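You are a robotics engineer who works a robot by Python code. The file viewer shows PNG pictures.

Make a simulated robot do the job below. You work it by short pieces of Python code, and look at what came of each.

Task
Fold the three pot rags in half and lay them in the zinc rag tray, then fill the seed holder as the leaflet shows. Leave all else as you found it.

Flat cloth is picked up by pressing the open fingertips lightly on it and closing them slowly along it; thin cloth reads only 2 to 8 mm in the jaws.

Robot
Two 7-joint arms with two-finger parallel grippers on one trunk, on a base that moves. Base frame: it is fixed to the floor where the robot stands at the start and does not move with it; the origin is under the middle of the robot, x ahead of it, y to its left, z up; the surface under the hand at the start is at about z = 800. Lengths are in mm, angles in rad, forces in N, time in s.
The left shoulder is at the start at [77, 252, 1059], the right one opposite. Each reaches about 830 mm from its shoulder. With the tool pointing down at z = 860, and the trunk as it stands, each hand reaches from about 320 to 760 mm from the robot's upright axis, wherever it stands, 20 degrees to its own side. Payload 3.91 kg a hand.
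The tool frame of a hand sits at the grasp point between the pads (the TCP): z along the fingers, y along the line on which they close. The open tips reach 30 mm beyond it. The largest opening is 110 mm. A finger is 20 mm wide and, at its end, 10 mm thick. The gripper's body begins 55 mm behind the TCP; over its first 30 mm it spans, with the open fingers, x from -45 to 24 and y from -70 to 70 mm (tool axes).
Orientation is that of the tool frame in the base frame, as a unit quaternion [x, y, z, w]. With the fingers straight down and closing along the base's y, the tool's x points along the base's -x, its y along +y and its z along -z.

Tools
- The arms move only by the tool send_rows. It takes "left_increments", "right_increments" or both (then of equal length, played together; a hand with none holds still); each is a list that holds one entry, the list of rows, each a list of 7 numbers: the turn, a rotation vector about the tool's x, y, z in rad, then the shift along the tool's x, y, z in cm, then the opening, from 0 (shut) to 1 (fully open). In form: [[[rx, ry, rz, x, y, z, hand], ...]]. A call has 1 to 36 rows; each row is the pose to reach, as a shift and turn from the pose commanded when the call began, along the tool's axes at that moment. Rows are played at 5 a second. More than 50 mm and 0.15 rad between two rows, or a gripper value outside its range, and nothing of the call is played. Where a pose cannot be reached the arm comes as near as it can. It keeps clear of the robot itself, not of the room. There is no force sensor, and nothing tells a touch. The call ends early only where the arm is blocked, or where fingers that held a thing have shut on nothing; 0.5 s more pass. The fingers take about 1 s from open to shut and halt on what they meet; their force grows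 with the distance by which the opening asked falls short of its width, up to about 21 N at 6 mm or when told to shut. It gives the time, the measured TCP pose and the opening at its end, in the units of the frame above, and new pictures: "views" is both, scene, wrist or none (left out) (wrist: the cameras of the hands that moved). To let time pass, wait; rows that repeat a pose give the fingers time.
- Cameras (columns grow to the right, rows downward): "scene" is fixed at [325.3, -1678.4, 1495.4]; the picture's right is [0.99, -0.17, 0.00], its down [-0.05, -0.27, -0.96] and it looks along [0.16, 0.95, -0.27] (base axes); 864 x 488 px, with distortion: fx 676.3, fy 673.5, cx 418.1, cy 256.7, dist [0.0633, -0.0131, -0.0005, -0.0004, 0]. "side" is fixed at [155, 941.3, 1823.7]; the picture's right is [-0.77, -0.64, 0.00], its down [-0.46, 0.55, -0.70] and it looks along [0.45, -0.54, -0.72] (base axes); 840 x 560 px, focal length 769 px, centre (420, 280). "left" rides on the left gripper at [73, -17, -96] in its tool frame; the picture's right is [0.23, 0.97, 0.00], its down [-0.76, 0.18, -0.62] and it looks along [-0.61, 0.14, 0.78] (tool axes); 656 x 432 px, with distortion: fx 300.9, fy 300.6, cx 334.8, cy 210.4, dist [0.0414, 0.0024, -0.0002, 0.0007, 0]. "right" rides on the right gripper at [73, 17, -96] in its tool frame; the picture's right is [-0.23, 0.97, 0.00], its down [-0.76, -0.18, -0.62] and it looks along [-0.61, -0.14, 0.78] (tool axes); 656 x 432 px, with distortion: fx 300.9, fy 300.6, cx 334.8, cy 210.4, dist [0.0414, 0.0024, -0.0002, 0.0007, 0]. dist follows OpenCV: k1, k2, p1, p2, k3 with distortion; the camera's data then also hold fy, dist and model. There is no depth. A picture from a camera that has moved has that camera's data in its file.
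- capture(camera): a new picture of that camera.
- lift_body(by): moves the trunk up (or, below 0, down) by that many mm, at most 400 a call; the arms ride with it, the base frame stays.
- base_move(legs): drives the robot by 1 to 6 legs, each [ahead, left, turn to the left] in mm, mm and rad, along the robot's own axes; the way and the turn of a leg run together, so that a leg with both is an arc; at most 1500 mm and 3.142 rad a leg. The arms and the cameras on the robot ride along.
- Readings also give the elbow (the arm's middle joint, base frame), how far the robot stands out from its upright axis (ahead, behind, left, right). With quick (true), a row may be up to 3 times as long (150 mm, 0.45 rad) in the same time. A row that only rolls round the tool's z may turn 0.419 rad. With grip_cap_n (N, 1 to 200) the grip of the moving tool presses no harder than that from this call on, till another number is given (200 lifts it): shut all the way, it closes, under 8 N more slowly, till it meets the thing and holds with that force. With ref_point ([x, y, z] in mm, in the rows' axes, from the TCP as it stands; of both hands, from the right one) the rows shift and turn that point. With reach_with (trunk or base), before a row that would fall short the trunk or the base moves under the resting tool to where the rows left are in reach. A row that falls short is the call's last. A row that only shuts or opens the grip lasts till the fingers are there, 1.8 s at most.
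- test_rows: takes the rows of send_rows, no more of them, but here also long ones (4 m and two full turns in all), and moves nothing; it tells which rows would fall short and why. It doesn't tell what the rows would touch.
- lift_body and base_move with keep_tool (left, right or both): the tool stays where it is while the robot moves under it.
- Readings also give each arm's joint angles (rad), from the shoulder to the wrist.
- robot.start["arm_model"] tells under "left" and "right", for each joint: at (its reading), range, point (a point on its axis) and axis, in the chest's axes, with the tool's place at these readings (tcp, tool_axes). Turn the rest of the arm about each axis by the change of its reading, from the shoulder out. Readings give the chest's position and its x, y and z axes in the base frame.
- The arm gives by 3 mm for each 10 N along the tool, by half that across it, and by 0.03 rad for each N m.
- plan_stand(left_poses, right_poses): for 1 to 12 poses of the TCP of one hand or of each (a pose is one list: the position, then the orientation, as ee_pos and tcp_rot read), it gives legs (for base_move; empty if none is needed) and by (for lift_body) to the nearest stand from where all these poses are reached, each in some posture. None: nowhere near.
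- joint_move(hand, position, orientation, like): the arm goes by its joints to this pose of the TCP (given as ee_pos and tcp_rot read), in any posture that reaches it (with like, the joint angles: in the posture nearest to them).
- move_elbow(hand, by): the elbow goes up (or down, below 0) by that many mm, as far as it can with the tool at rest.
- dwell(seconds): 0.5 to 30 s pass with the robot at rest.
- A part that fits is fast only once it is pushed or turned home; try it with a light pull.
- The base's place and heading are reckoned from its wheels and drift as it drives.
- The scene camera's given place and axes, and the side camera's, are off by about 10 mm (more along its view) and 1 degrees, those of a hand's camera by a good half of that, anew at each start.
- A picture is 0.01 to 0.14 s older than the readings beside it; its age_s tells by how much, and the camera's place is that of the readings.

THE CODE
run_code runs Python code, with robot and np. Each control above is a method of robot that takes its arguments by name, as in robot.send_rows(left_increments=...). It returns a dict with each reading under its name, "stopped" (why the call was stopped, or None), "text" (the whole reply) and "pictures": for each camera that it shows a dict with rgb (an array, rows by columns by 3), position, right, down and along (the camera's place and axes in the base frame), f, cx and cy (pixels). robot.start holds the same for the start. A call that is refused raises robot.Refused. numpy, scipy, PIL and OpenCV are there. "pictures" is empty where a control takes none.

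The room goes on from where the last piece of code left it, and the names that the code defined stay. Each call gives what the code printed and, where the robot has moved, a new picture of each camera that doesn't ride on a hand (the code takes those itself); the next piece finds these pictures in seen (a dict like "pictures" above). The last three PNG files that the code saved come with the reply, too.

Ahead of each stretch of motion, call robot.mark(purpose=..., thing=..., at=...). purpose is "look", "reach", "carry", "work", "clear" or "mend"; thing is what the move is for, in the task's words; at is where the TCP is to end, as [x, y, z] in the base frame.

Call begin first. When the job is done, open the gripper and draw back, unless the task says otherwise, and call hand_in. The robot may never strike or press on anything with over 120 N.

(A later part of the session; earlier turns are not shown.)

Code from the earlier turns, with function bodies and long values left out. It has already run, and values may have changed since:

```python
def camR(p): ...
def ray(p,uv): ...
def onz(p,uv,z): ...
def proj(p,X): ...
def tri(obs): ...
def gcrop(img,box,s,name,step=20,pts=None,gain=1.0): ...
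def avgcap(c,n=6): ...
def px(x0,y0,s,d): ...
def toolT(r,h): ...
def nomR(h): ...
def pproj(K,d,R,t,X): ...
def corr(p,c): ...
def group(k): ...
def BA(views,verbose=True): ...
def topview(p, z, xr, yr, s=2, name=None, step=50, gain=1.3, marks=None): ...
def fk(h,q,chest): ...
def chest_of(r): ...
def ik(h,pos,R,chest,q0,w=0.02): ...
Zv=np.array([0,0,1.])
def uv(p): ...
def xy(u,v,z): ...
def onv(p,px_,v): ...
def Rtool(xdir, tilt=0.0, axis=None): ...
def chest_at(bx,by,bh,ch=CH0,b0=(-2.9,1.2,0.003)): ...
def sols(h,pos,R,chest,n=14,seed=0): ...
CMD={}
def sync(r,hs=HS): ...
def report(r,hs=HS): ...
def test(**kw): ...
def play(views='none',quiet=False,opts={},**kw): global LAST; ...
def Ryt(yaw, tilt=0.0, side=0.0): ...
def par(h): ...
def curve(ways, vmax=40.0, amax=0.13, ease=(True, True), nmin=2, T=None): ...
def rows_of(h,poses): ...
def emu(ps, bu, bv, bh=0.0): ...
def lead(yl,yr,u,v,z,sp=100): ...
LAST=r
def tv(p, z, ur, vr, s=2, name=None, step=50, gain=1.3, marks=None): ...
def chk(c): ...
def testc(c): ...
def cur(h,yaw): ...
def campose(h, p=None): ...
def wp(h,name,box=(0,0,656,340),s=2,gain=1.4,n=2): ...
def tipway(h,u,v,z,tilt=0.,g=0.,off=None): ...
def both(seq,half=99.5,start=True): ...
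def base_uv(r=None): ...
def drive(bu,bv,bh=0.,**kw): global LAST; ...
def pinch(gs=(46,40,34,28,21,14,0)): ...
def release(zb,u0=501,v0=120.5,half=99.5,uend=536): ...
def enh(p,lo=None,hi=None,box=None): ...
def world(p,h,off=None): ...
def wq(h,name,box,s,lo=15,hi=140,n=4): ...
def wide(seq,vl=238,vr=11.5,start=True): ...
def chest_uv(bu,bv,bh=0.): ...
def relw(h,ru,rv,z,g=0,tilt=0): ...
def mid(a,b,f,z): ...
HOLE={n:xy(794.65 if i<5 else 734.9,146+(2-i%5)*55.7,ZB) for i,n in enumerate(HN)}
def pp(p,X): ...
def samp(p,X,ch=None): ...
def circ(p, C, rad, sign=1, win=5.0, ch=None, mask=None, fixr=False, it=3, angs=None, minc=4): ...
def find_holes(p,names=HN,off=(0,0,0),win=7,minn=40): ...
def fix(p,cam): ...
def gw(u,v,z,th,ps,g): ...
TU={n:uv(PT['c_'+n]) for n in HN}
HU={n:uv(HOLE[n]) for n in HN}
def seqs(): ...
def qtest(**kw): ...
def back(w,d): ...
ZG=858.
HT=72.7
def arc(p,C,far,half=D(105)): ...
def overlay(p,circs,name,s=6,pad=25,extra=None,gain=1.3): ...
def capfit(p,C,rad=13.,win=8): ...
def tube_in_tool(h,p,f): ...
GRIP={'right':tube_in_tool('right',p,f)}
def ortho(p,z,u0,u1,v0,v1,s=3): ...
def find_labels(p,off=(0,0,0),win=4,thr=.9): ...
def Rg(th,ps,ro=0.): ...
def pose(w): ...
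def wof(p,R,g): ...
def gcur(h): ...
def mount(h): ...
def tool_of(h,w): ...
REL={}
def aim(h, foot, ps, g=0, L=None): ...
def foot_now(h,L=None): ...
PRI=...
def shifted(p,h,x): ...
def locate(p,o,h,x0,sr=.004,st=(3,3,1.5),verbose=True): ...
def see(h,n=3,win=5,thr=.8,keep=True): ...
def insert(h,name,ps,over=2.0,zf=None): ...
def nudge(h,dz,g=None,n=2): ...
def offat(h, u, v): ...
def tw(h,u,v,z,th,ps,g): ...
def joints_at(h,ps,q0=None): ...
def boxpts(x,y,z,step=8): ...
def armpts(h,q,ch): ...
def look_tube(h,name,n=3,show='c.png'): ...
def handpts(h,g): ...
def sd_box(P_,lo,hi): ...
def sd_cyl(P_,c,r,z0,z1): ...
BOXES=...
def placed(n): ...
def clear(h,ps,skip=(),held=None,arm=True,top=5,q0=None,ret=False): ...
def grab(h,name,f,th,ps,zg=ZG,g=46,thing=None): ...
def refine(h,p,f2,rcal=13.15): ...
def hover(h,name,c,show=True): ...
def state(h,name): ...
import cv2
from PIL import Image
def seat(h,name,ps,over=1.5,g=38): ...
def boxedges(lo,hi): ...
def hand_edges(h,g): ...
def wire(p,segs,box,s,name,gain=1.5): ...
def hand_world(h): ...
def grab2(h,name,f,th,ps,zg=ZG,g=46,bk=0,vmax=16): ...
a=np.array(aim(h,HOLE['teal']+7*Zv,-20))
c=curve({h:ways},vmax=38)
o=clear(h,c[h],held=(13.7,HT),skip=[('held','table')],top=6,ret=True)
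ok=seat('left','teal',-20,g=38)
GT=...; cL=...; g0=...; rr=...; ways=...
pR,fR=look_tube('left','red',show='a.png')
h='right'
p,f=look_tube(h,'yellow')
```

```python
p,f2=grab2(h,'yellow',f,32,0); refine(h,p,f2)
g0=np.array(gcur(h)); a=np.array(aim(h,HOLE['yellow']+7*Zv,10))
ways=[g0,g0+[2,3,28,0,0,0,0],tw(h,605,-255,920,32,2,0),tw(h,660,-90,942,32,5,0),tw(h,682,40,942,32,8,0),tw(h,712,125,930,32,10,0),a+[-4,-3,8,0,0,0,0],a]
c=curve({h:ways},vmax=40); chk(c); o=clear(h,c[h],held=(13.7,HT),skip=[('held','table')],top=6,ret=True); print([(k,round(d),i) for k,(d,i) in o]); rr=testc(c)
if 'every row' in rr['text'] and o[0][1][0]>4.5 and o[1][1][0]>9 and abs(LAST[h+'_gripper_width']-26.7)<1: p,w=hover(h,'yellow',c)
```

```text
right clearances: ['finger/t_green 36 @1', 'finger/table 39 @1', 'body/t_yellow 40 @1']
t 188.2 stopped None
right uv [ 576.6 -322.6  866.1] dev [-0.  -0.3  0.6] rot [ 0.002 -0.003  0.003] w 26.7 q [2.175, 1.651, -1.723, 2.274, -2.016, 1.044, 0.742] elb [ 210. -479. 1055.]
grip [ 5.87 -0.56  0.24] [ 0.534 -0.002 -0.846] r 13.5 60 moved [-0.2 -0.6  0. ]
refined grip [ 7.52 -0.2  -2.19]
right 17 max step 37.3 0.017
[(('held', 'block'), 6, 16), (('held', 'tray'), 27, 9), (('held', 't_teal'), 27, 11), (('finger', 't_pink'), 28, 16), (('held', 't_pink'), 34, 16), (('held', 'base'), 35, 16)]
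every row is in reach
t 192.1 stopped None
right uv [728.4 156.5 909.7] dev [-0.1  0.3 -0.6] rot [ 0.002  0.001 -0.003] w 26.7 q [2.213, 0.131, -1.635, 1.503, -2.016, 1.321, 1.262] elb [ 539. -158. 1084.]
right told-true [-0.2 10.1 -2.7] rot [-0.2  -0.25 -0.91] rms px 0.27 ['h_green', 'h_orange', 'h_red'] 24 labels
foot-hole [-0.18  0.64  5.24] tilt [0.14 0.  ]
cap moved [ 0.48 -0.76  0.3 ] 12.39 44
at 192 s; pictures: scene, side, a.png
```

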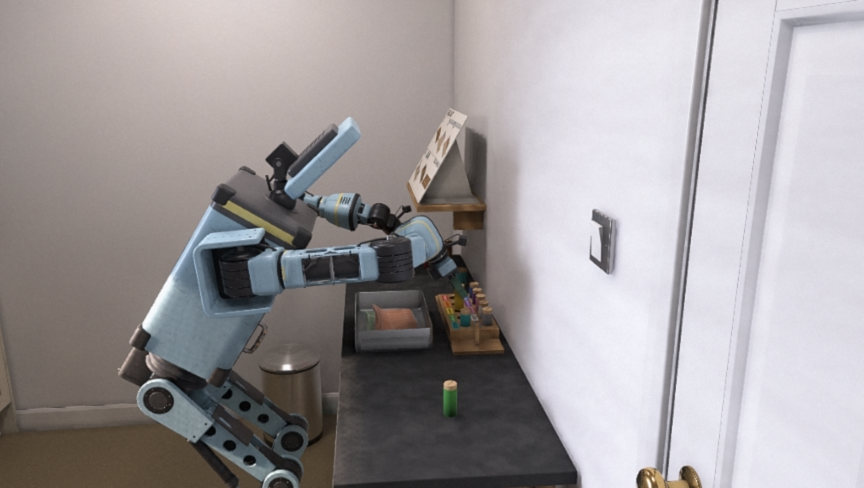

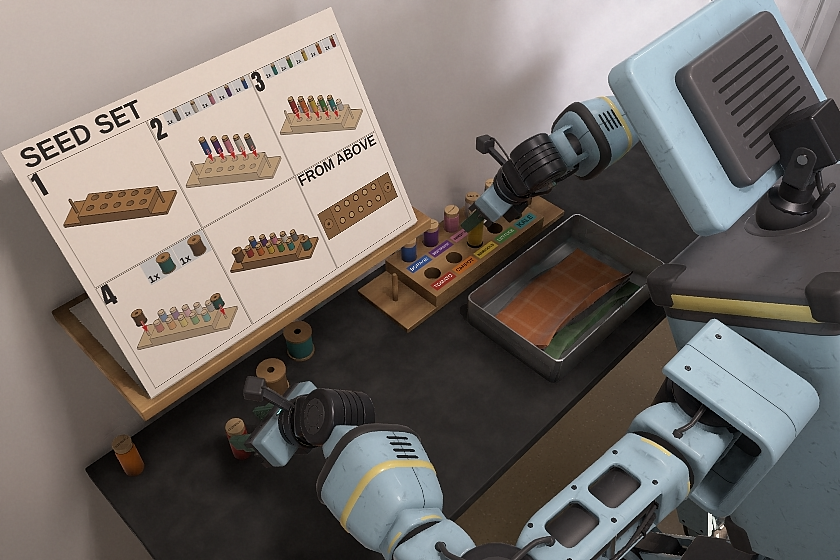

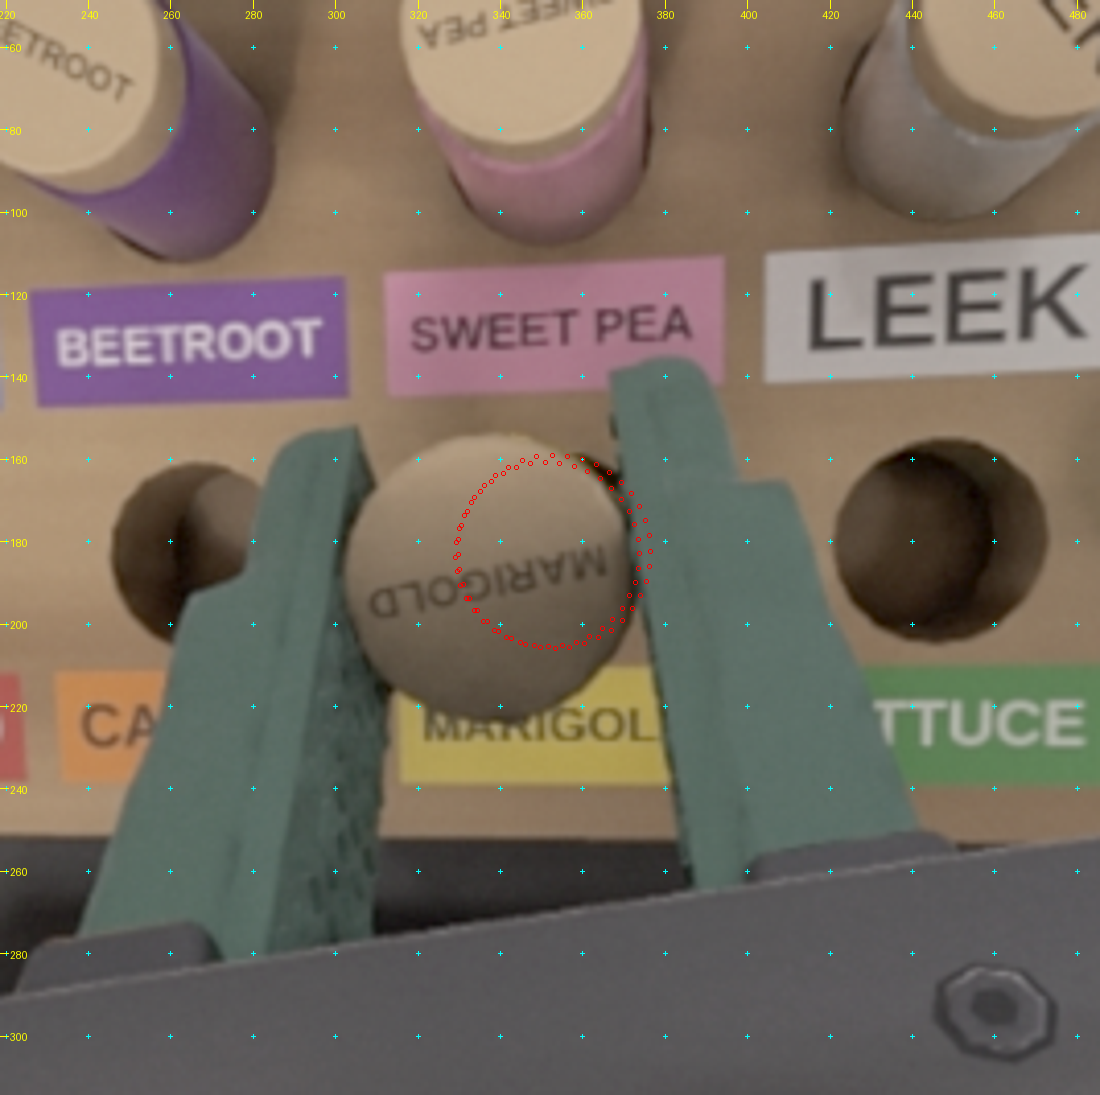

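```python
def seat(h,name,ps,over=1.5,g=38,tol=2.8):
    p0_=avgcap(h,3); t,R=campose(h,p0_); q=pp(p0_,(t+R@GRIP[h][0])[None])[0].round().astype(int)
    cut=lambda p:cv2.GaussianBlur(p['rgb'][q[1]-26:q[1]+26,q[0]-26:q[0]+26].astype(np.float32).mean(2),(0,0),.6)
    r=insert(h,name,ps,over=over)
    if r['stopped']: return False
    p,w=see(h,keep=False); ft,tl=foot_now(h)
    A,B=cut(p0_),cut(p); hp=lambda x:x-cv2.GaussianBlur(x,(0,0),4)
    m=cv2.matchTemplate(hp(B),hp(A)[7:-7,7:-7],cv2.TM_CCOEFF_NORMED); k=np.unravel_index(m.argmax(),m.shape); mv=np.array(k)-7
    dz=r[h+'_ee_pos'][2]-CMD[h][0][2]
    print('foot',(ft-HU[name]).round(2),ft[2].round(2),tl.round(2),'cap print moved px',mv,round(float(m.max()),2),'dz',round(dz,1))
    if abs(ft[2]-811)>tol or np.abs(mv).max()>2 or m.max()<.6: print('NOT RELEASED'); return False
    p0,R0,_=CMD[h]; robot.mark(purpose='clear',thing=name+' seed tube',at=[float(x) for x in p0])
    play(**{h:[(p0,R0,g)]}); placed(name); return True
ok=seat('right','yellow',10,over=1.0)
if ok:
    h='right'; g0=np.array(gcur(h)); w1=back(g0,32)+[-4,0,12,0,0,0,3]
    GY=tw(h,*TU['green'][:2],ZG,38,-5,46); preY=back(GY,40)
    ways=[g0,w1,tw(h,688,90,920,33,8,44),tw(h,655,-90,925,35,3,46),tw(h,622,-300,914,38,-4,46),preY]
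    cR=curve({h:ways},vmax=42); chk(cR); clear(h,cR[h],top=6); rr=testc(cR)
```

```text
right 8 max step 7.0 0.003
t 193.8 stopped None
right uv [729.3 155.7 876.6] dev [0.8 0.2 1.8] rot [ 0.001  0.001 -0.007] w 26.7 q [2.161, 0.131, -1.669, 1.499, -2.075, 1.285, 1.286] elb [ 540. -158. 1065.]
cam dev [ 2.  -0.7  1.5]
right told-true [-0.1 10.1 -2.7] rot [-0.3  -0.37 -0.92] rms px 0.29 ['h_green', 'h_orange', 'h_red'] 22 labels
foot [  0.93  -0.25 -27.65] 812.15 [-0.12  0.1 ] cap print moved px [0 0] 0.97 dz 1.8
t 194.4 stopped None
right uv [729.  155.9 874.2] dev [ 0.5  0.4 -0.6] rot [ 0.003  0.002 -0.   ] w 37.8 q [2.157, 0.133, -1.672, 1.501, -2.077, 1.279, 1.283] elb [ 541. -158. 1064.]
right 17 max step 38.4 0.037
right clearances: ['finger/t_yellow 4 @0', 'finger/t_green 10 @15', 'finger/block 23 @0', 'finger/t_teal 33 @3', 'finger/t_pink 34 @0', 'finger/t_white 39 @0']
every row is in reach
at 194 s; pictures: scene, side
```

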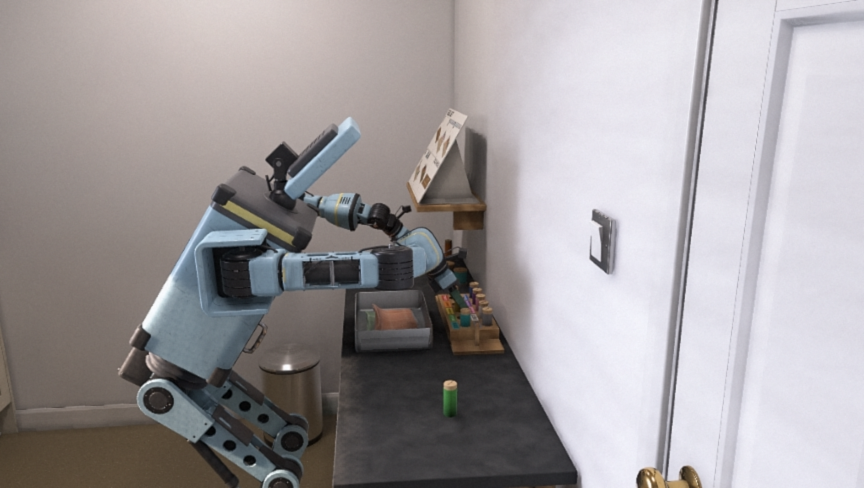

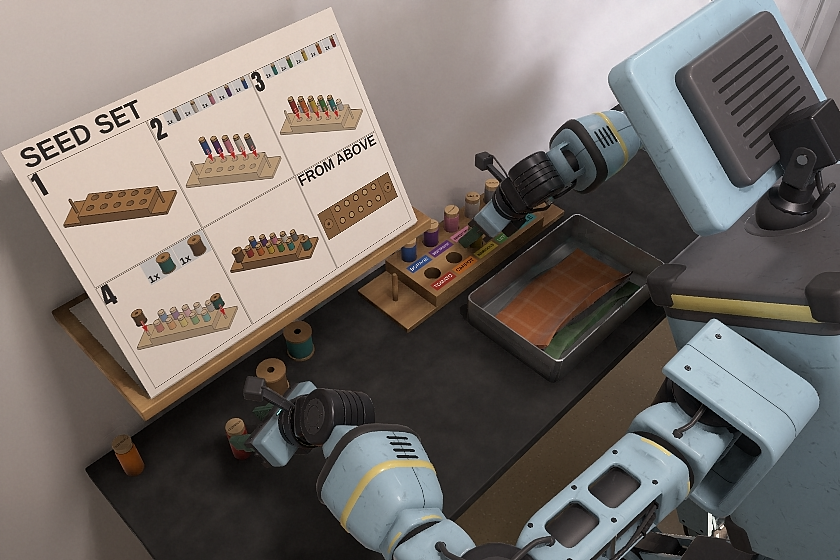

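```python
robot.mark(purpose='reach',thing='green seed tube',at=[float(x) for x in pose(GY)[0]])
r=play(**cR); p,f=look_tube(h,'green')
```

```text
t 198.2 stopped None
right uv [ 619.7 -355.4  896.6] dev [-0.  -0.1  0.3] rot [ 0.003  0.005 -0.002] w 44.7 q [2.155, 1.607, -1.63, 2.147, -2.03, 1.023, 0.766] elb [ 226. -479. 1058.]
green cap told [ 652.3 -360.6  868.5] vs map [ 0.8 -2.5  0. ] r 13.46 n 60
at 198 s; pictures: scene, side, c.png
```

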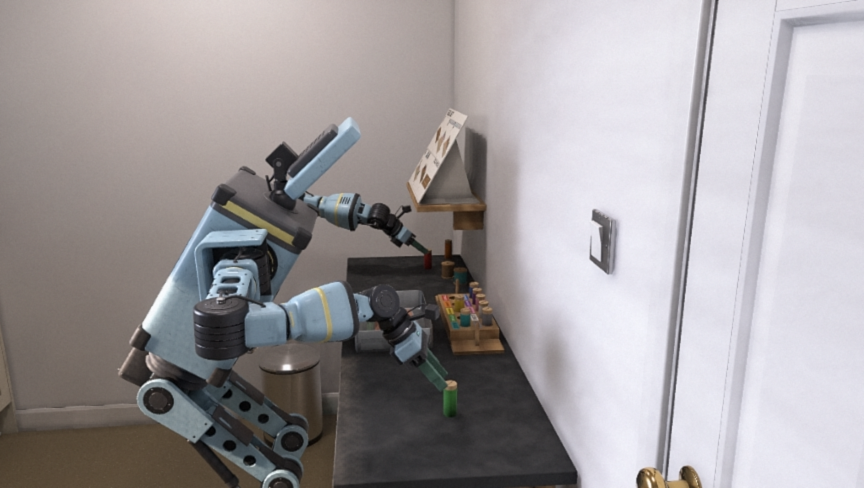

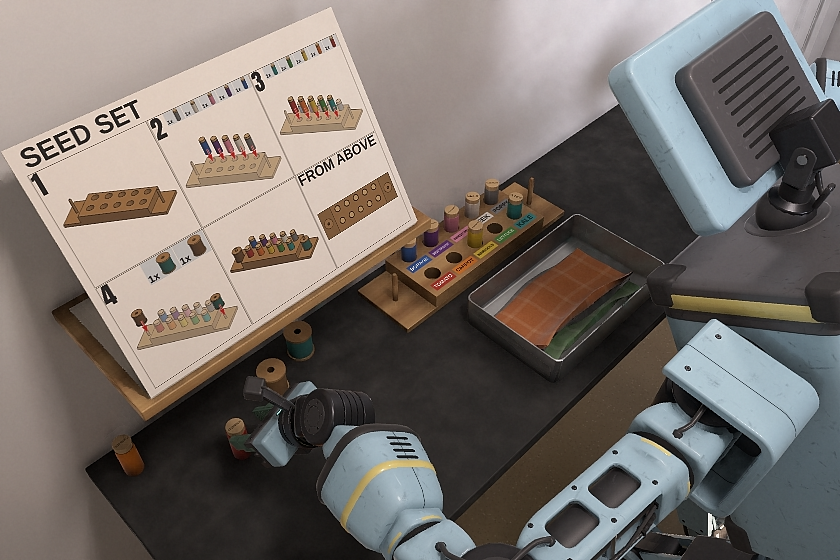

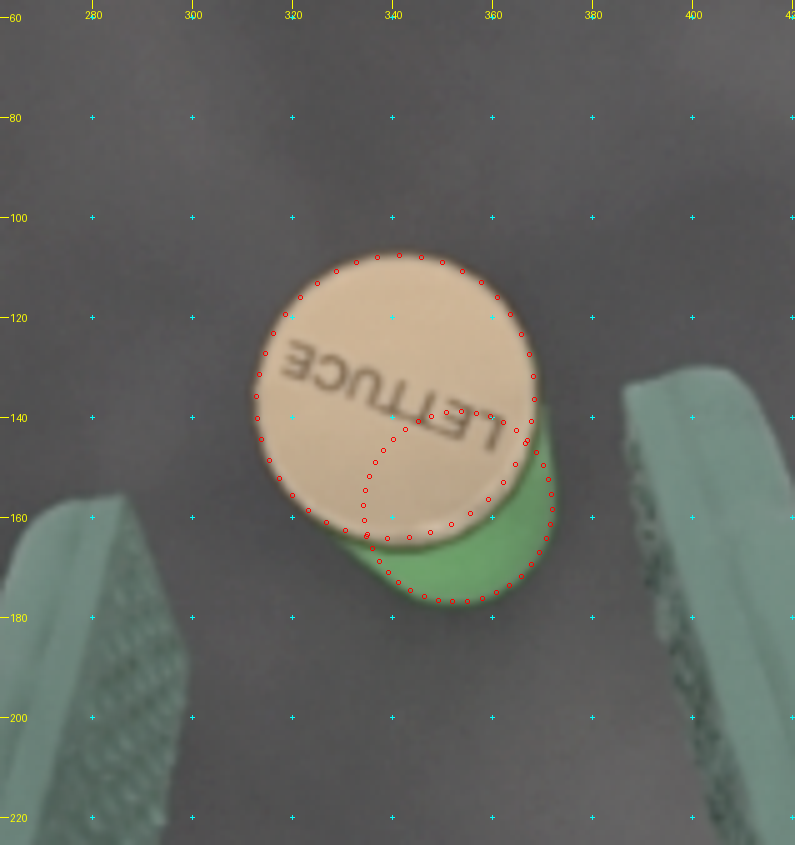

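```python
p,f2=grab2(h,'green',f,38,-5); refine(h,p,f2,rcal=13.24)
g0=np.array(gcur(h)); a=np.array(aim(h,HOLE['green']+7*Zv,5))
ways=[g0,g0+[1,3,28,0,0,0,0],tw(h,655,-290,920,38,-3,0),tw(h,672,-120,942,38,1,0),tw(h,680,5,942,38,4,0),tw(h,702,78,930,38,5,0),a+[-6,-2,8,0,0,0,0],a]
c=curve({h:ways},vmax=40); chk(c); o=clear(h,c[h],held=(13.7,HT),skip=[('held','table')],top=6,ret=True); print([(k,round(d),i) for k,(d,i) in o]); rr=testc(c)
clear(h,[pose(a+[0,0,-37,0,0,0,37])],top=4)
if 'every row' in rr['text'] and o[0][1][0]>4.5 and o[1][1][0]>9 and abs(LAST[h+'_gripper_width']-26.7)<1: p,w=hover(h,'green',c)
```

```text
right clearances: ['body/t_green 39 @1', 'finger/table 39 @1', 'block/t_green 52 @1']
t 200.4 stopped None
right uv [ 644.7 -359.7  864.8] dev [-0.2  0.3  0. ] rot [ 0.    -0.004 -0.002] w 26.7 q [2.087, 1.534, -1.665, 2.053, -2.101, 0.927, 0.799] elb [ 249. -477. 1055.]
grip [ 7.84 -0.69  0.97] [ 0.619 -0.001 -0.785] r 13.4 60 moved [0.2 0.1 0. ]
refined grip [ 8.58 -0.52 -0.18]
right 16 max step 38.4 0.018
[(('held', 'block'), 5, 15), (('finger', 't_yellow'), 18, 15), (('finger', 't_teal'), 19, 14), (('held', 't_teal'), 24, 12), (('held', 't_yellow'), 28, 15), (('finger', 't_white'), 30, 15)]
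every row is in reach
right clearances: ['finger/block 6 @0', 'finger/t_yellow 6 @0', 'finger/t_teal 6 @0', 'finger/t_white 29 @0']
t 204.1 stopped None
right uv [727.5  99.6 910. ] dev [-0.2 -0.2  0.4] rot [-0.004 -0.004  0.004] w 26.7 q [2.225, 0.291, -1.677, 1.707, -2.155, 1.332, 1.412] elb [ 533. -211. 1085.]
right told-true [ 0.9  9.9 -2.5] rot [-0.15 -0.3  -0.89] rms px 0.24 ['h_orange', 'h_red'] 24 labels
foot-hole [-0.4  -0.44  5.12] tilt [-0.18  0.18]
cap moved [ 0.38 -0.29  0.3 ] 12.78 50
at 204 s; pictures: scene, side, a.png
```

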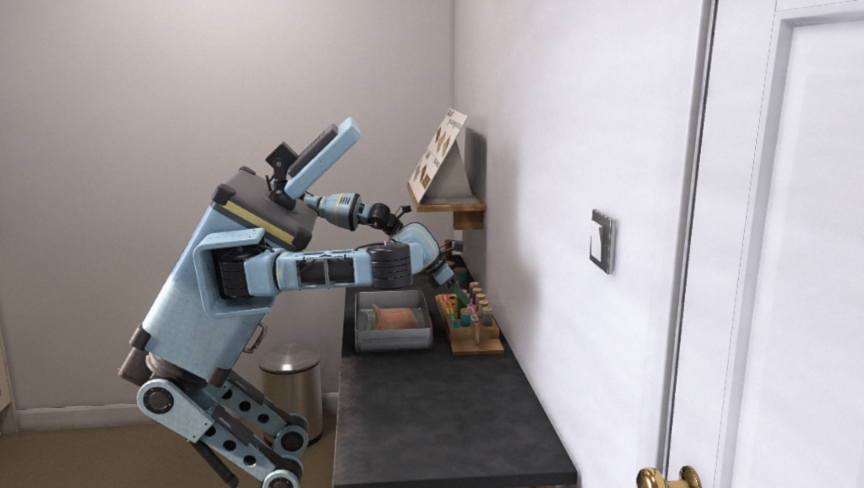

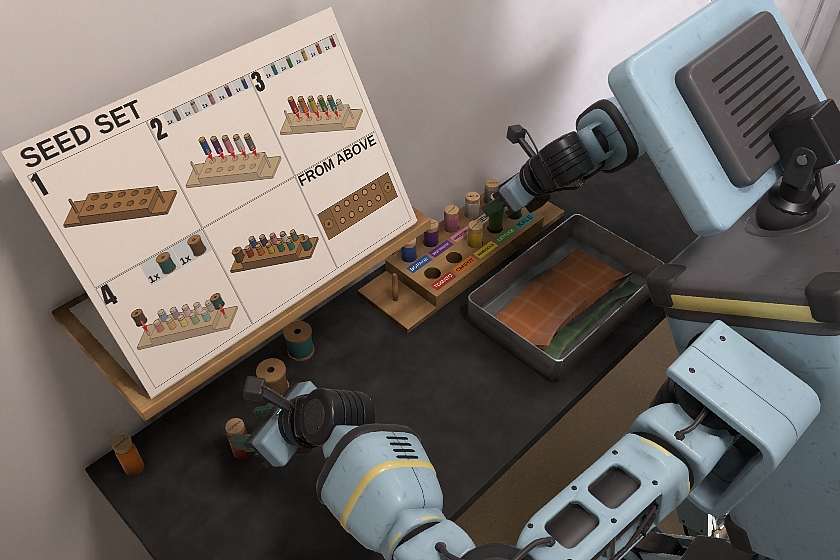

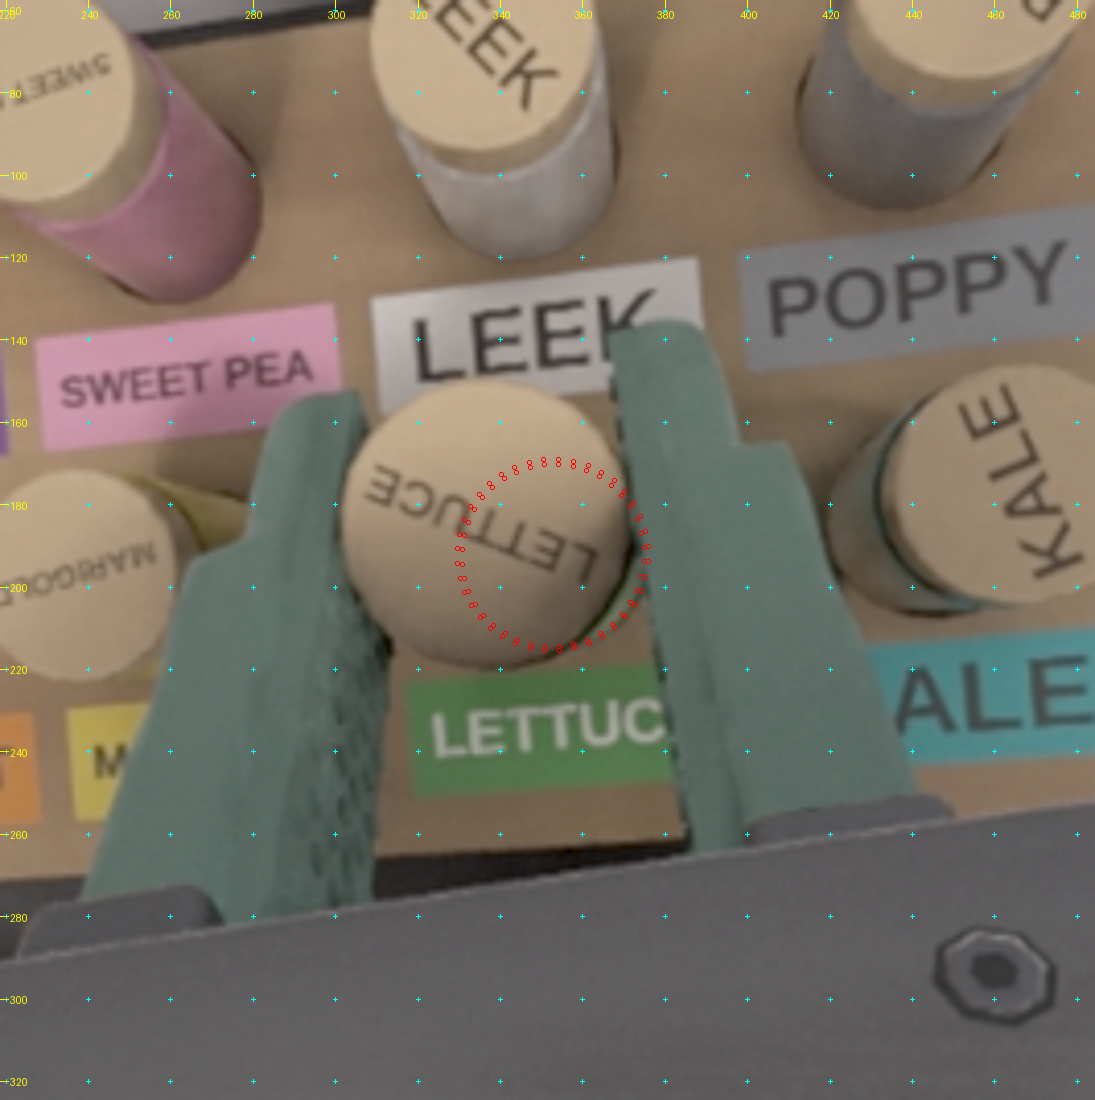

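```python
ok=seat('right','green',5,over=1.3,g=36)
if ok:
    h='right'; g0=np.array(gcur(h)); w1=back(g0,34)+[-3,0,10,0,0,0,1]
    PK=tw(h,640,-215,935,46,25,46)
    ways=[g0,back(g0,14)+[0,0,4,0,0,0,0],w1,tw(h,680,45,925,40,8,42),tw(h,650,-100,935,43,16,46),PK]
    cR=curve({h:ways},vmax=42); chk(cR); o=clear(h,cR[h],top=6,ret=True); print([(k,round(d),i) for k,(d,i) in o]); rr=testc(cR)
    if 'every row' in rr['text'] and o[0][1][0]>2:
        robot.mark(purpose='clear',thing='green seed tube',at=[float(x) for x in pose(PK)[0]])
        r=play(**cR); pk=fix(avgcap(h,3),h); Image.fromarray(pk['rgb']).save('b.png')
```

```text
right 8 max step 7.0 0.01
t 205.9 stopped None
right uv [728.2  99.8 875.9] dev [-0.1 -0.3  2. ] rot [-0.006 -0.001  0.002] w 26.7 q [2.166, 0.283, -1.705, 1.691, -2.217, 1.306, 1.443] elb [ 534. -208. 1065.]
cam dev [ 1.2 -1.   1.6]
right told-true [ 1.1 10.  -2.7] rot [-0.15 -0.36 -0.9 ] rms px 0.24 ['h_orange', 'h_red'] 23 labels
foot [ -0.06  -0.18 -28.85] 810.95 [0.11 0.07] cap print moved px [0 0] 1.0 dz 2.0
t 206.5 stopped None
right uv [728.4  99.9 873.5] dev [ 0.1 -0.2 -0.4] rot [-0.006 -0.001  0.002] w 35.7 q [2.162, 0.283, -1.709, 1.691, -2.222, 1.304, 1.445] elb [ 535. -208. 1064.]
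right 12 max step 37.6 0.051
[(('finger', 't_green'), 3, 0), (('finger', 't_teal'), 8, 0), (('finger', 't_yellow'), 10, 0), (('finger', 'block'), 21, 0), (('finger', 't_white'), 36, 0), (('finger', 't_grey'), 41, 0)]
every row is in reach
t 209.3 stopped None
right uv [ 637.6 -210.6  941.2] dev [-0.3 -0.4  0.4] rot [-0.    -0.003  0.001] w 46.2 q [2.271, 1.44, -1.667, 2.25, -1.894, 0.853, 0.508] elb [ 281. -471. 1066.]
at 209 s; pictures: scene, side, b.png
```

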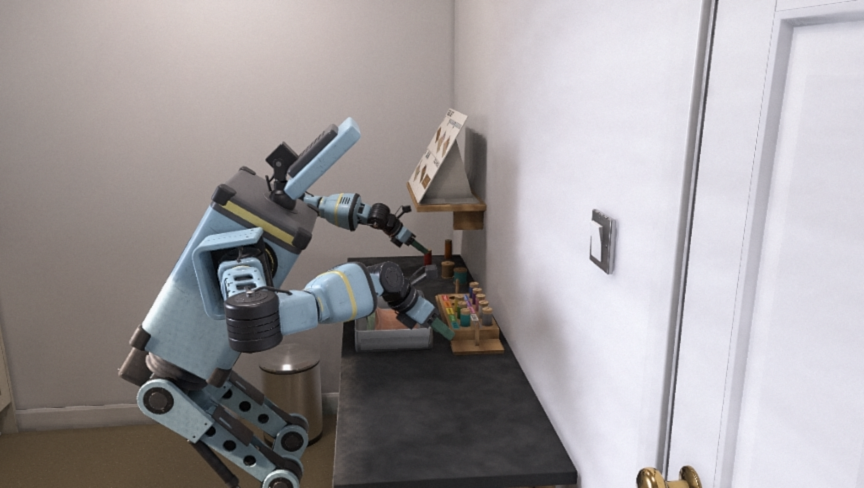

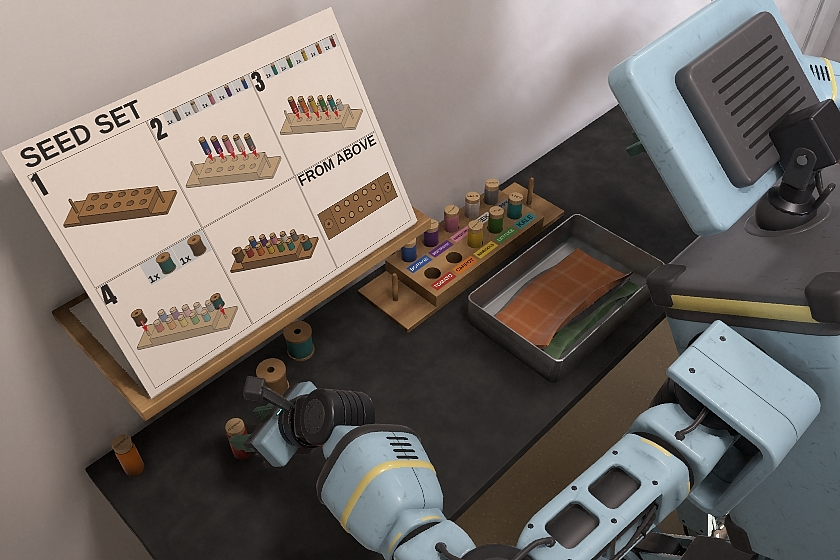

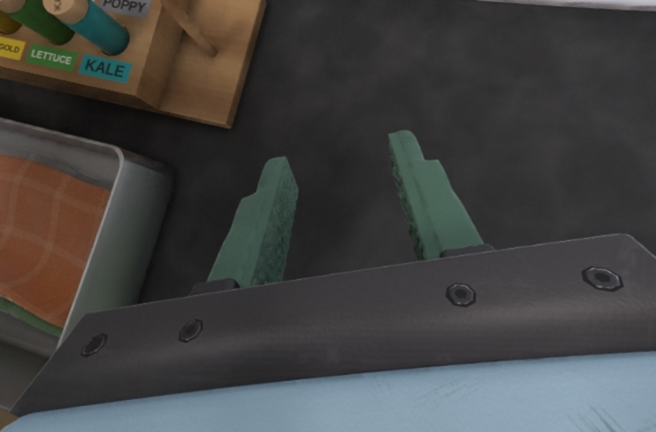

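```python
h='left'; pR,fR=look_tube('left','red',show=None)
p,f2=grab2(h,'red',fR,50,18); refine(h,p,f2,rcal=13.2)
g0=np.array(gcur(h)); a=np.array(aim(h,HOLE['red']+7*Zv,-3))
ways=[g0,g0+[-3,-4,18,0,0,0,0],tw(h,680,620,888,50,14,0),tw(h,672,430,894,50,5,0),tw(h,675,335,906,50,0,0),tw(h,698,275,918,50,-3,0),a+[-6,3,5,0,0,0,0],a]
c=curve({h:ways},vmax=38); chk(c); o=clear(h,c[h],held=(13.7,HT),skip=[('held','table')],top=6,ret=True); print([(k,round(d),i) for k,(d,i) in o]); rr=testc(c)
if 'every row' in rr['text'] and o[0][1][0]>4.5 and o[1][1][0]>9 and abs(LAST[h+'_gripper_width']-26.7)<1: p,w=hover(h,'red',c)
```

```text
red cap told [697.  710.  874.6] vs map [-0.1  4.7  0. ] r 13.33 n 60
left clearances: ['body/t_red 38 @1', 'finger/table 40 @1', 'block/t_red 53 @1']
t 211.4 stopped None
left uv [689.  707.6 869.1] dev [0.8 0.5 0. ] rot [-0.002 -0.003 -0.001] w 26.7 q [2.231, 1.52, -1.873, 1.71, -2.241, 0.658, 0.878] elb [ 250.  690. 1055.]
grip [10.02 -0.51  3.35] [ 0.767  0.002 -0.642] r 13.32 60 moved [0.1 0.5 0. ]
refined grip [10.56 -0.63  2.51]
left 16 max step 35.8 0.033
[(('held', 'block'), 2, 15), (('camera', 'shelf'), 15, 10), (('finger', 't_blue'), 30, 15), (('held', 'base'), 31, 15), (('held', 't_blue'), 32, 15), (('held', 'tray'), 36, 12)]
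every row is in reach
at 211 s; pictures: scene, side
```

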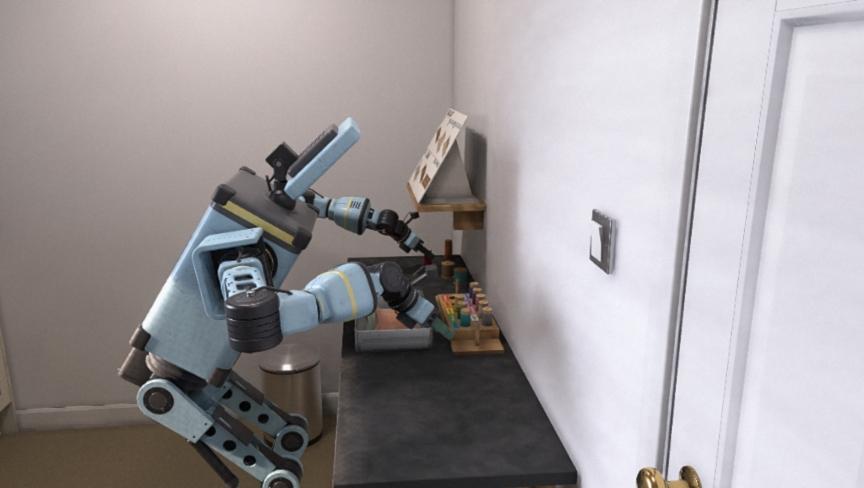

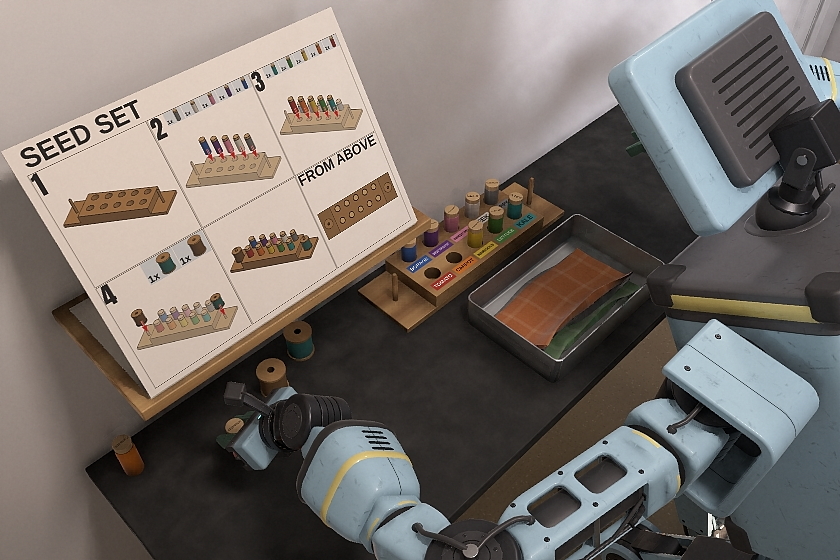

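```python
a=a+[0,1.5,5.5,0,0,0,0]
ways=[g0,g0+[-3,-4,18,0,0,0,0],tw(h,680,620,888,50,14,0),tw(h,672,430,894,50,5,0),tw(h,675,335,906,50,0,0),tw(h,698,275,919,50,-3,0),a+[-6,3,4,0,0,0,0],a]
c=curve({h:ways},vmax=38); chk(c); o=clear(h,c[h],held=(13.7,HT),skip=[('held','table')],top=6,ret=True); print([(k,round(d),i) for k,(d,i) in o]); rr=testc(c)
if 'every row' in rr['text'] and o[0][1][0]>4.5 and o[1][1][0]>9: p,w=hover(h,'red',c)
```

```text
left 16 max step 35.6 0.033
[(('held', 'block'), 7, 15), (('camera', 'shelf'), 15, 11), (('held', 't_blue'), 33, 15), (('finger', 't_blue'), 33, 15), (('held', 'base'), 33, 10), (('arm', 'shelf'), 34, 15)]
every row is in reach
t 215.0 stopped None
left uv [729.9 265.7 916.2] dev [ 1.   0.  -0.5] rot [-0.    -0.001 -0.006] w 26.7 q [2.194, 0.726, -1.712, 2.03, -2.456, 1.253, 1.463] elb [ 473.  559. 1072.]
left told-true [3.3 7.9 3.6] rot [ 0.52  0.13 -0.64] rms px 0.15 [] 23 labels
foot-hole [0.12 0.32 6.57] tilt [-0.15  0.03]
cap moved [0.04 0.08 0.05] 13.16 59
at 215 s; pictures: scene, side, a.png
```

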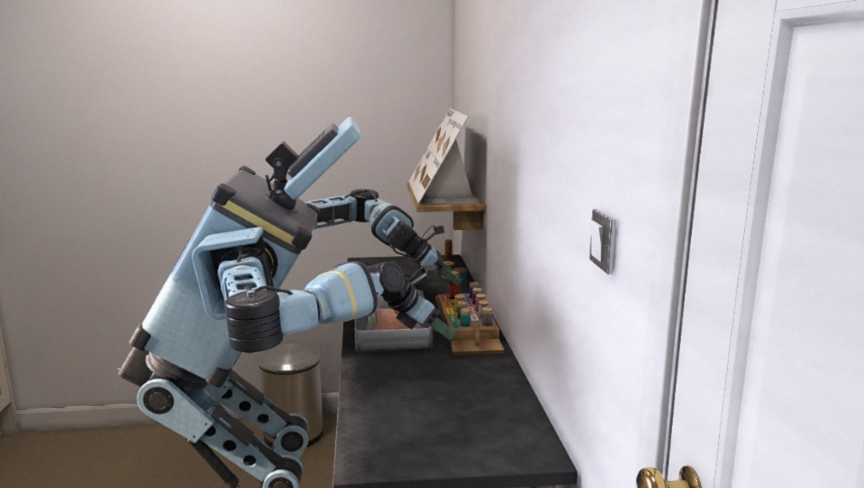

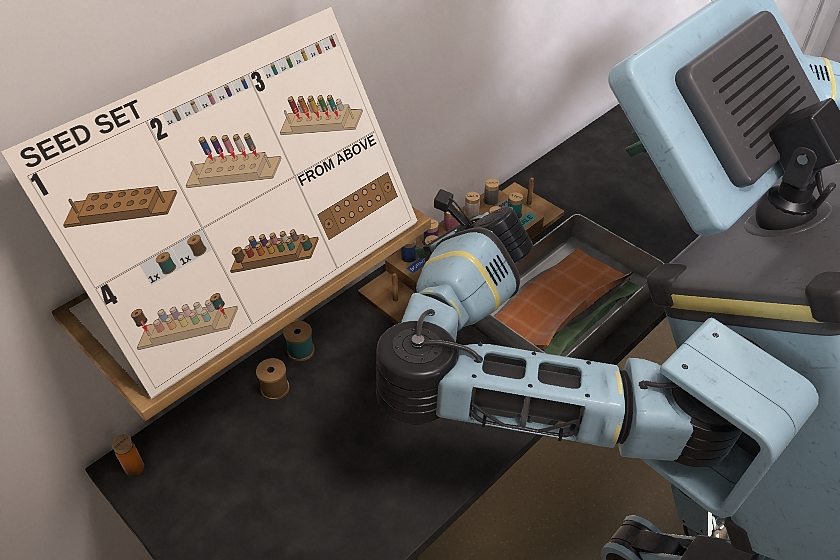

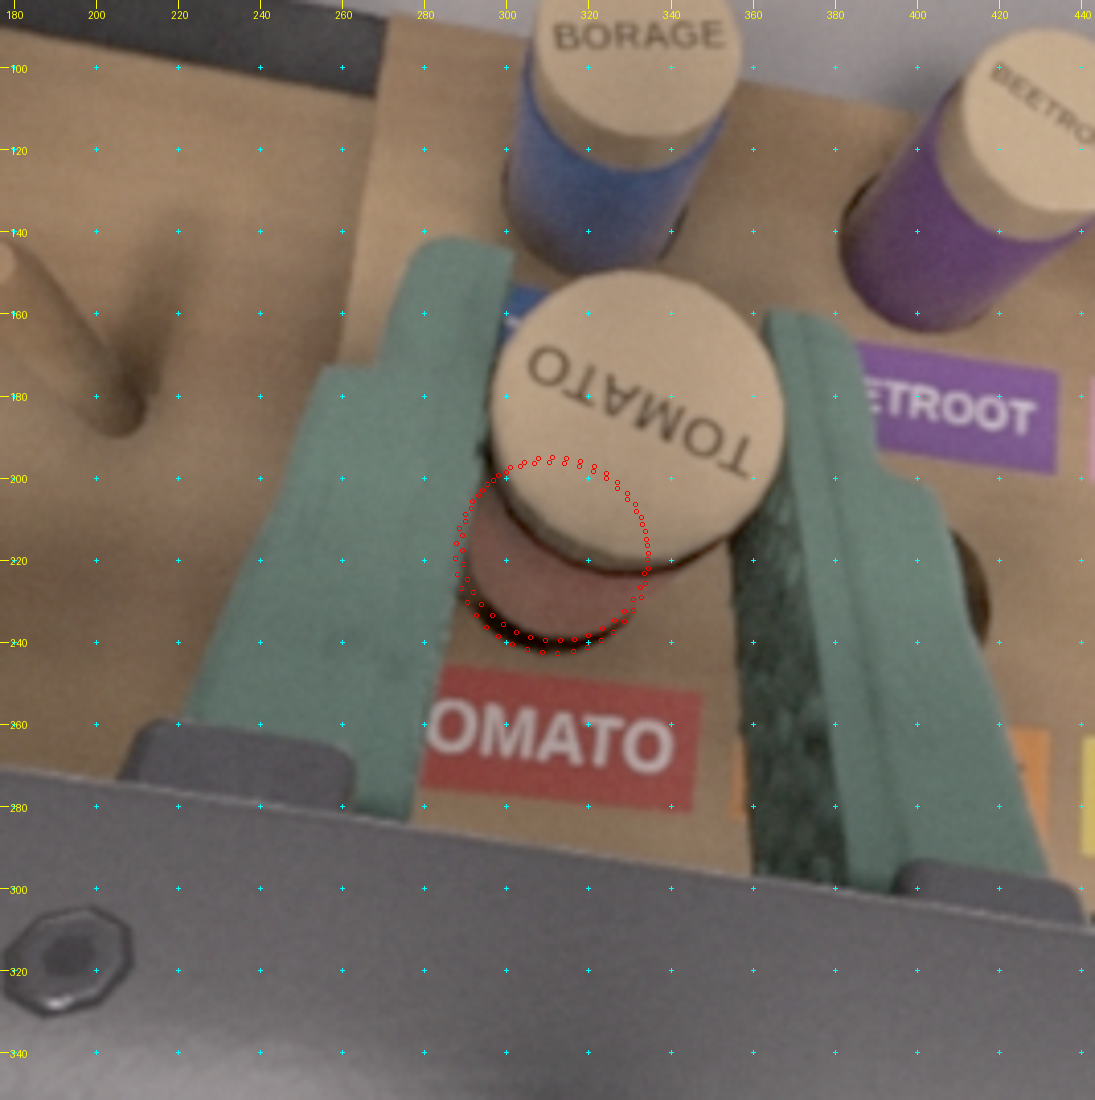

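```python
RELh={'red':(REL['left'],PRI['left'].copy())}
ok=seat('left','red',-3,over=1.3,g=38)
REL['left']=RELh['red'][0]
h='left'
for th in (52,58,64):
  for ps in (15,25,35):
      G=tw(h,*TU['orange'][:2],858,th,ps,46)
      ps_=[pose(tw(h,665,500,895,th,ps/2,46)),pose(tw(h,690,720,892,th,ps,46))]+[pose(back(G,d)) for d in (40,20,0)]+[pose(G+[-5,-4,16,0,0,0,0])]
      o=clear(h,ps_,skip=[('finger','t_orange')],top=4,ret=True)
      print(th,ps,[f'{k}/{n} {d:.0f}@{i}' for (k,n),(d,i) in o]); rr=test(left=ps_)
```

```text
left 8 max step 7.0 0.003
t 217.0 stopped None
left uv [729.5 265.3 880.6] dev [0.5 0.1 1. ] rot [ 0.001 -0.005  0.004] w 26.7 q [2.147, 0.714, -1.759, 2.019, -2.541, 1.232, 1.52] elb [ 475.  555. 1055.]
cam dev [-0.3 -0.   0.9]
left told-true [3.6 7.9 3. ] rot [ 0.52  0.09 -0.69] rms px 0.13 ['h_orange'] 16 labels
foot [ -0.71   0.22 -28.56] 811.24 [-0.31 -0.02] cap print moved px [0 0] 0.99 dz 1.0
t 217.8 stopped None
left uv [729.3 265.7 879. ] dev [ 0.4  0.5 -0.6] rot [ 0.001 -0.005  0.004] w 37.8 q [2.145, 0.714, -1.761, 2.018, -2.543, 1.232, 1.522] elb [ 475.  555. 1054.]
52 15 ['camera/bracket2 16@5', 'camera/shelf 27@0', 'finger/wall 27@4', 'arm/shelf 35@2']
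every row is in reach
52 25 ['camera/bracket2 10@5', 'arm/shelf 23@2', 'finger/wall 23@4', 'camera/shelf 26@0']
every row is in reach
52 35 ['camera/bracket2 5@5', 'arm/shelf 14@2', 'finger/wall 20@4', 'camera/shelf 26@0']
every row is in reach
58 15 ['camera/bracket2 24@5', 'finger/wall 27@4', 'camera/shelf 33@1', 'body/t_orange 39@4']
every row is in reach
58 25 ['camera/bracket2 16@5', 'finger/wall 23@4', 'camera/shelf 33@1', 'body/t_orange 39@4']
every row is in reach
58 35 ['camera/bracket2 8@5', 'finger/wall 20@4', 'camera/shelf 33@1', 'arm/shelf 35@2']
every row is in reach
64 15 ['finger/wall 27@4', 'camera/bracket2 31@5', 'body/t_orange 40@4', 'finger/table 43@4']
every row is in reach
64 25 ['finger/wall 23@4', 'camera/bracket2 23@5', 'body/t_orange 40@4', 'camera/shelf 41@1']
every row is in reach
64 35 ['camera/bracket2 18@5', 'finger/wall 20@4', 'body/t_orange 40@4', 'camera/shelf 40@1']
left hand would fall short: row 1 (row 1: joint 5 at its end (1 is at the shoulder); short by 21.0 mm and 0.035 rad; another posture of the arm reaches the last pose; with reach_with the robot looks for a place from which the rows are in reach)
at 218 s; pictures: scene, side
```

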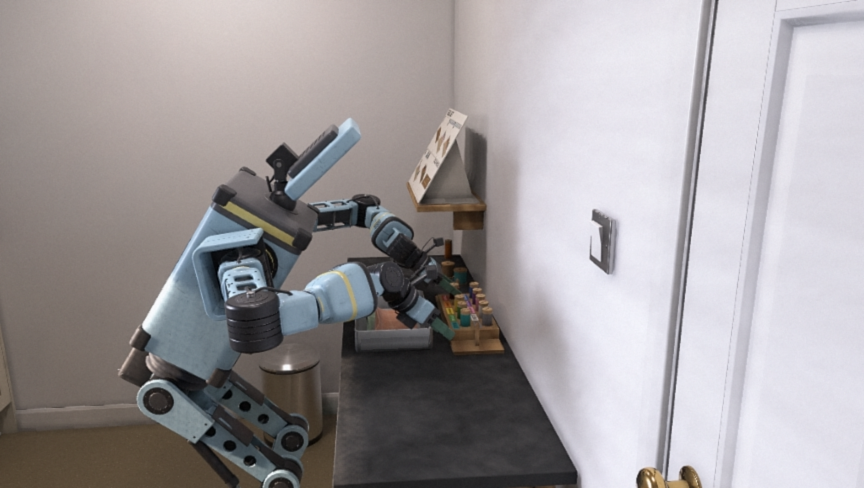

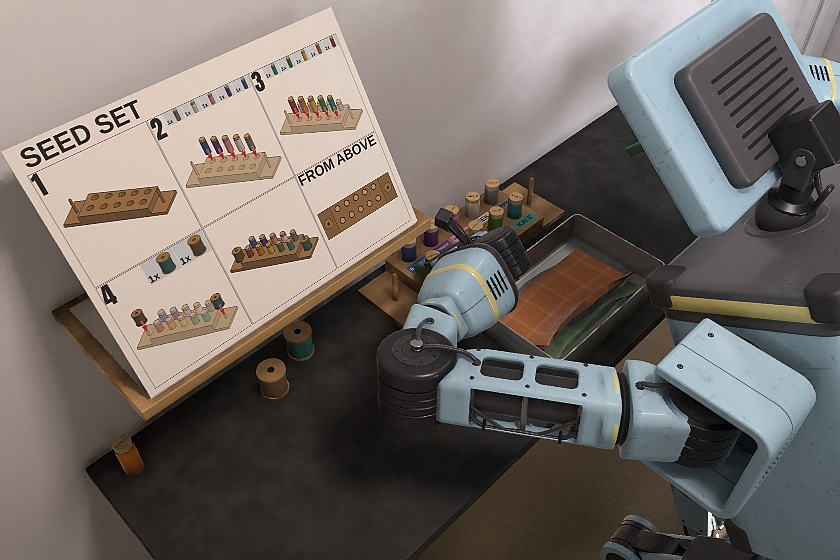

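```python
h='left'; g0=np.array(gcur(h)); w1=back(g0,34)+[-2,0,6,0,0,0,3]
GT=tw(h,*TU['orange'][:2],ZG,56,18,46); preT=back(GT,40)
ways=[g0,w1,tw(h,680,340,902,51,1,44),tw(h,676,520,896,53,8,46),tw(h,700,730,893,56,16,46),preT+[-14,-14,7,0,0,0,0],preT]
cL=curve({h:ways},vmax=44); chk(cL); o=clear(h,cL[h][2:],top=6,ret=True); print([(k,round(d),i) for k,(d,i) in o]); rr=testc(cL)
if 'every row' in rr['text'] and o[0][1][0]>9:
    robot.mark(purpose='reach',thing='orange seed tube',at=[float(x) for x in pose(GT)[0]])
    r=play(**cL); p,f=look_tube(h,'orange'); Image.fromarray(p['rgb']).save('b.png')
    sd_=fix(avgcap('side',4),'side'); wire(sd_,[(xy(*a),xy(*b)) for n in ('bracket2','shelf') for a,b in boxedges(*BOXES[n])],(30,280,270,540),4,'a.png')
```

```text
left 17 max step 42.0 0.033
[(('finger', 't_orange'), 14, 14), (('camera', 'shelf'), 17, 1), (('finger', 't_red'), 25, 0), (('camera', 'bracket2'), 35, 14), (('finger', 'block'), 42, 0), (('finger', 's_brown'), 46, 8)]
every row is in reach
t 221.6 stopped None
left uv [746.1 823.6 891.2] dev [0.9 0.1 0.5] rot [ 0.001 -0.006  0.001] w 46.8 q [2.115, 1.335, -1.768, 1.117, -1.658, 0.4, 0.213] elb [ 309.  676. 1054.]
orange cap told [786.5 841.6 874.8] vs map [0.3 4.8 0. ] r 13.55 n 33
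at 222 s; pictures: scene, side, c.png, b.png, a.png
```

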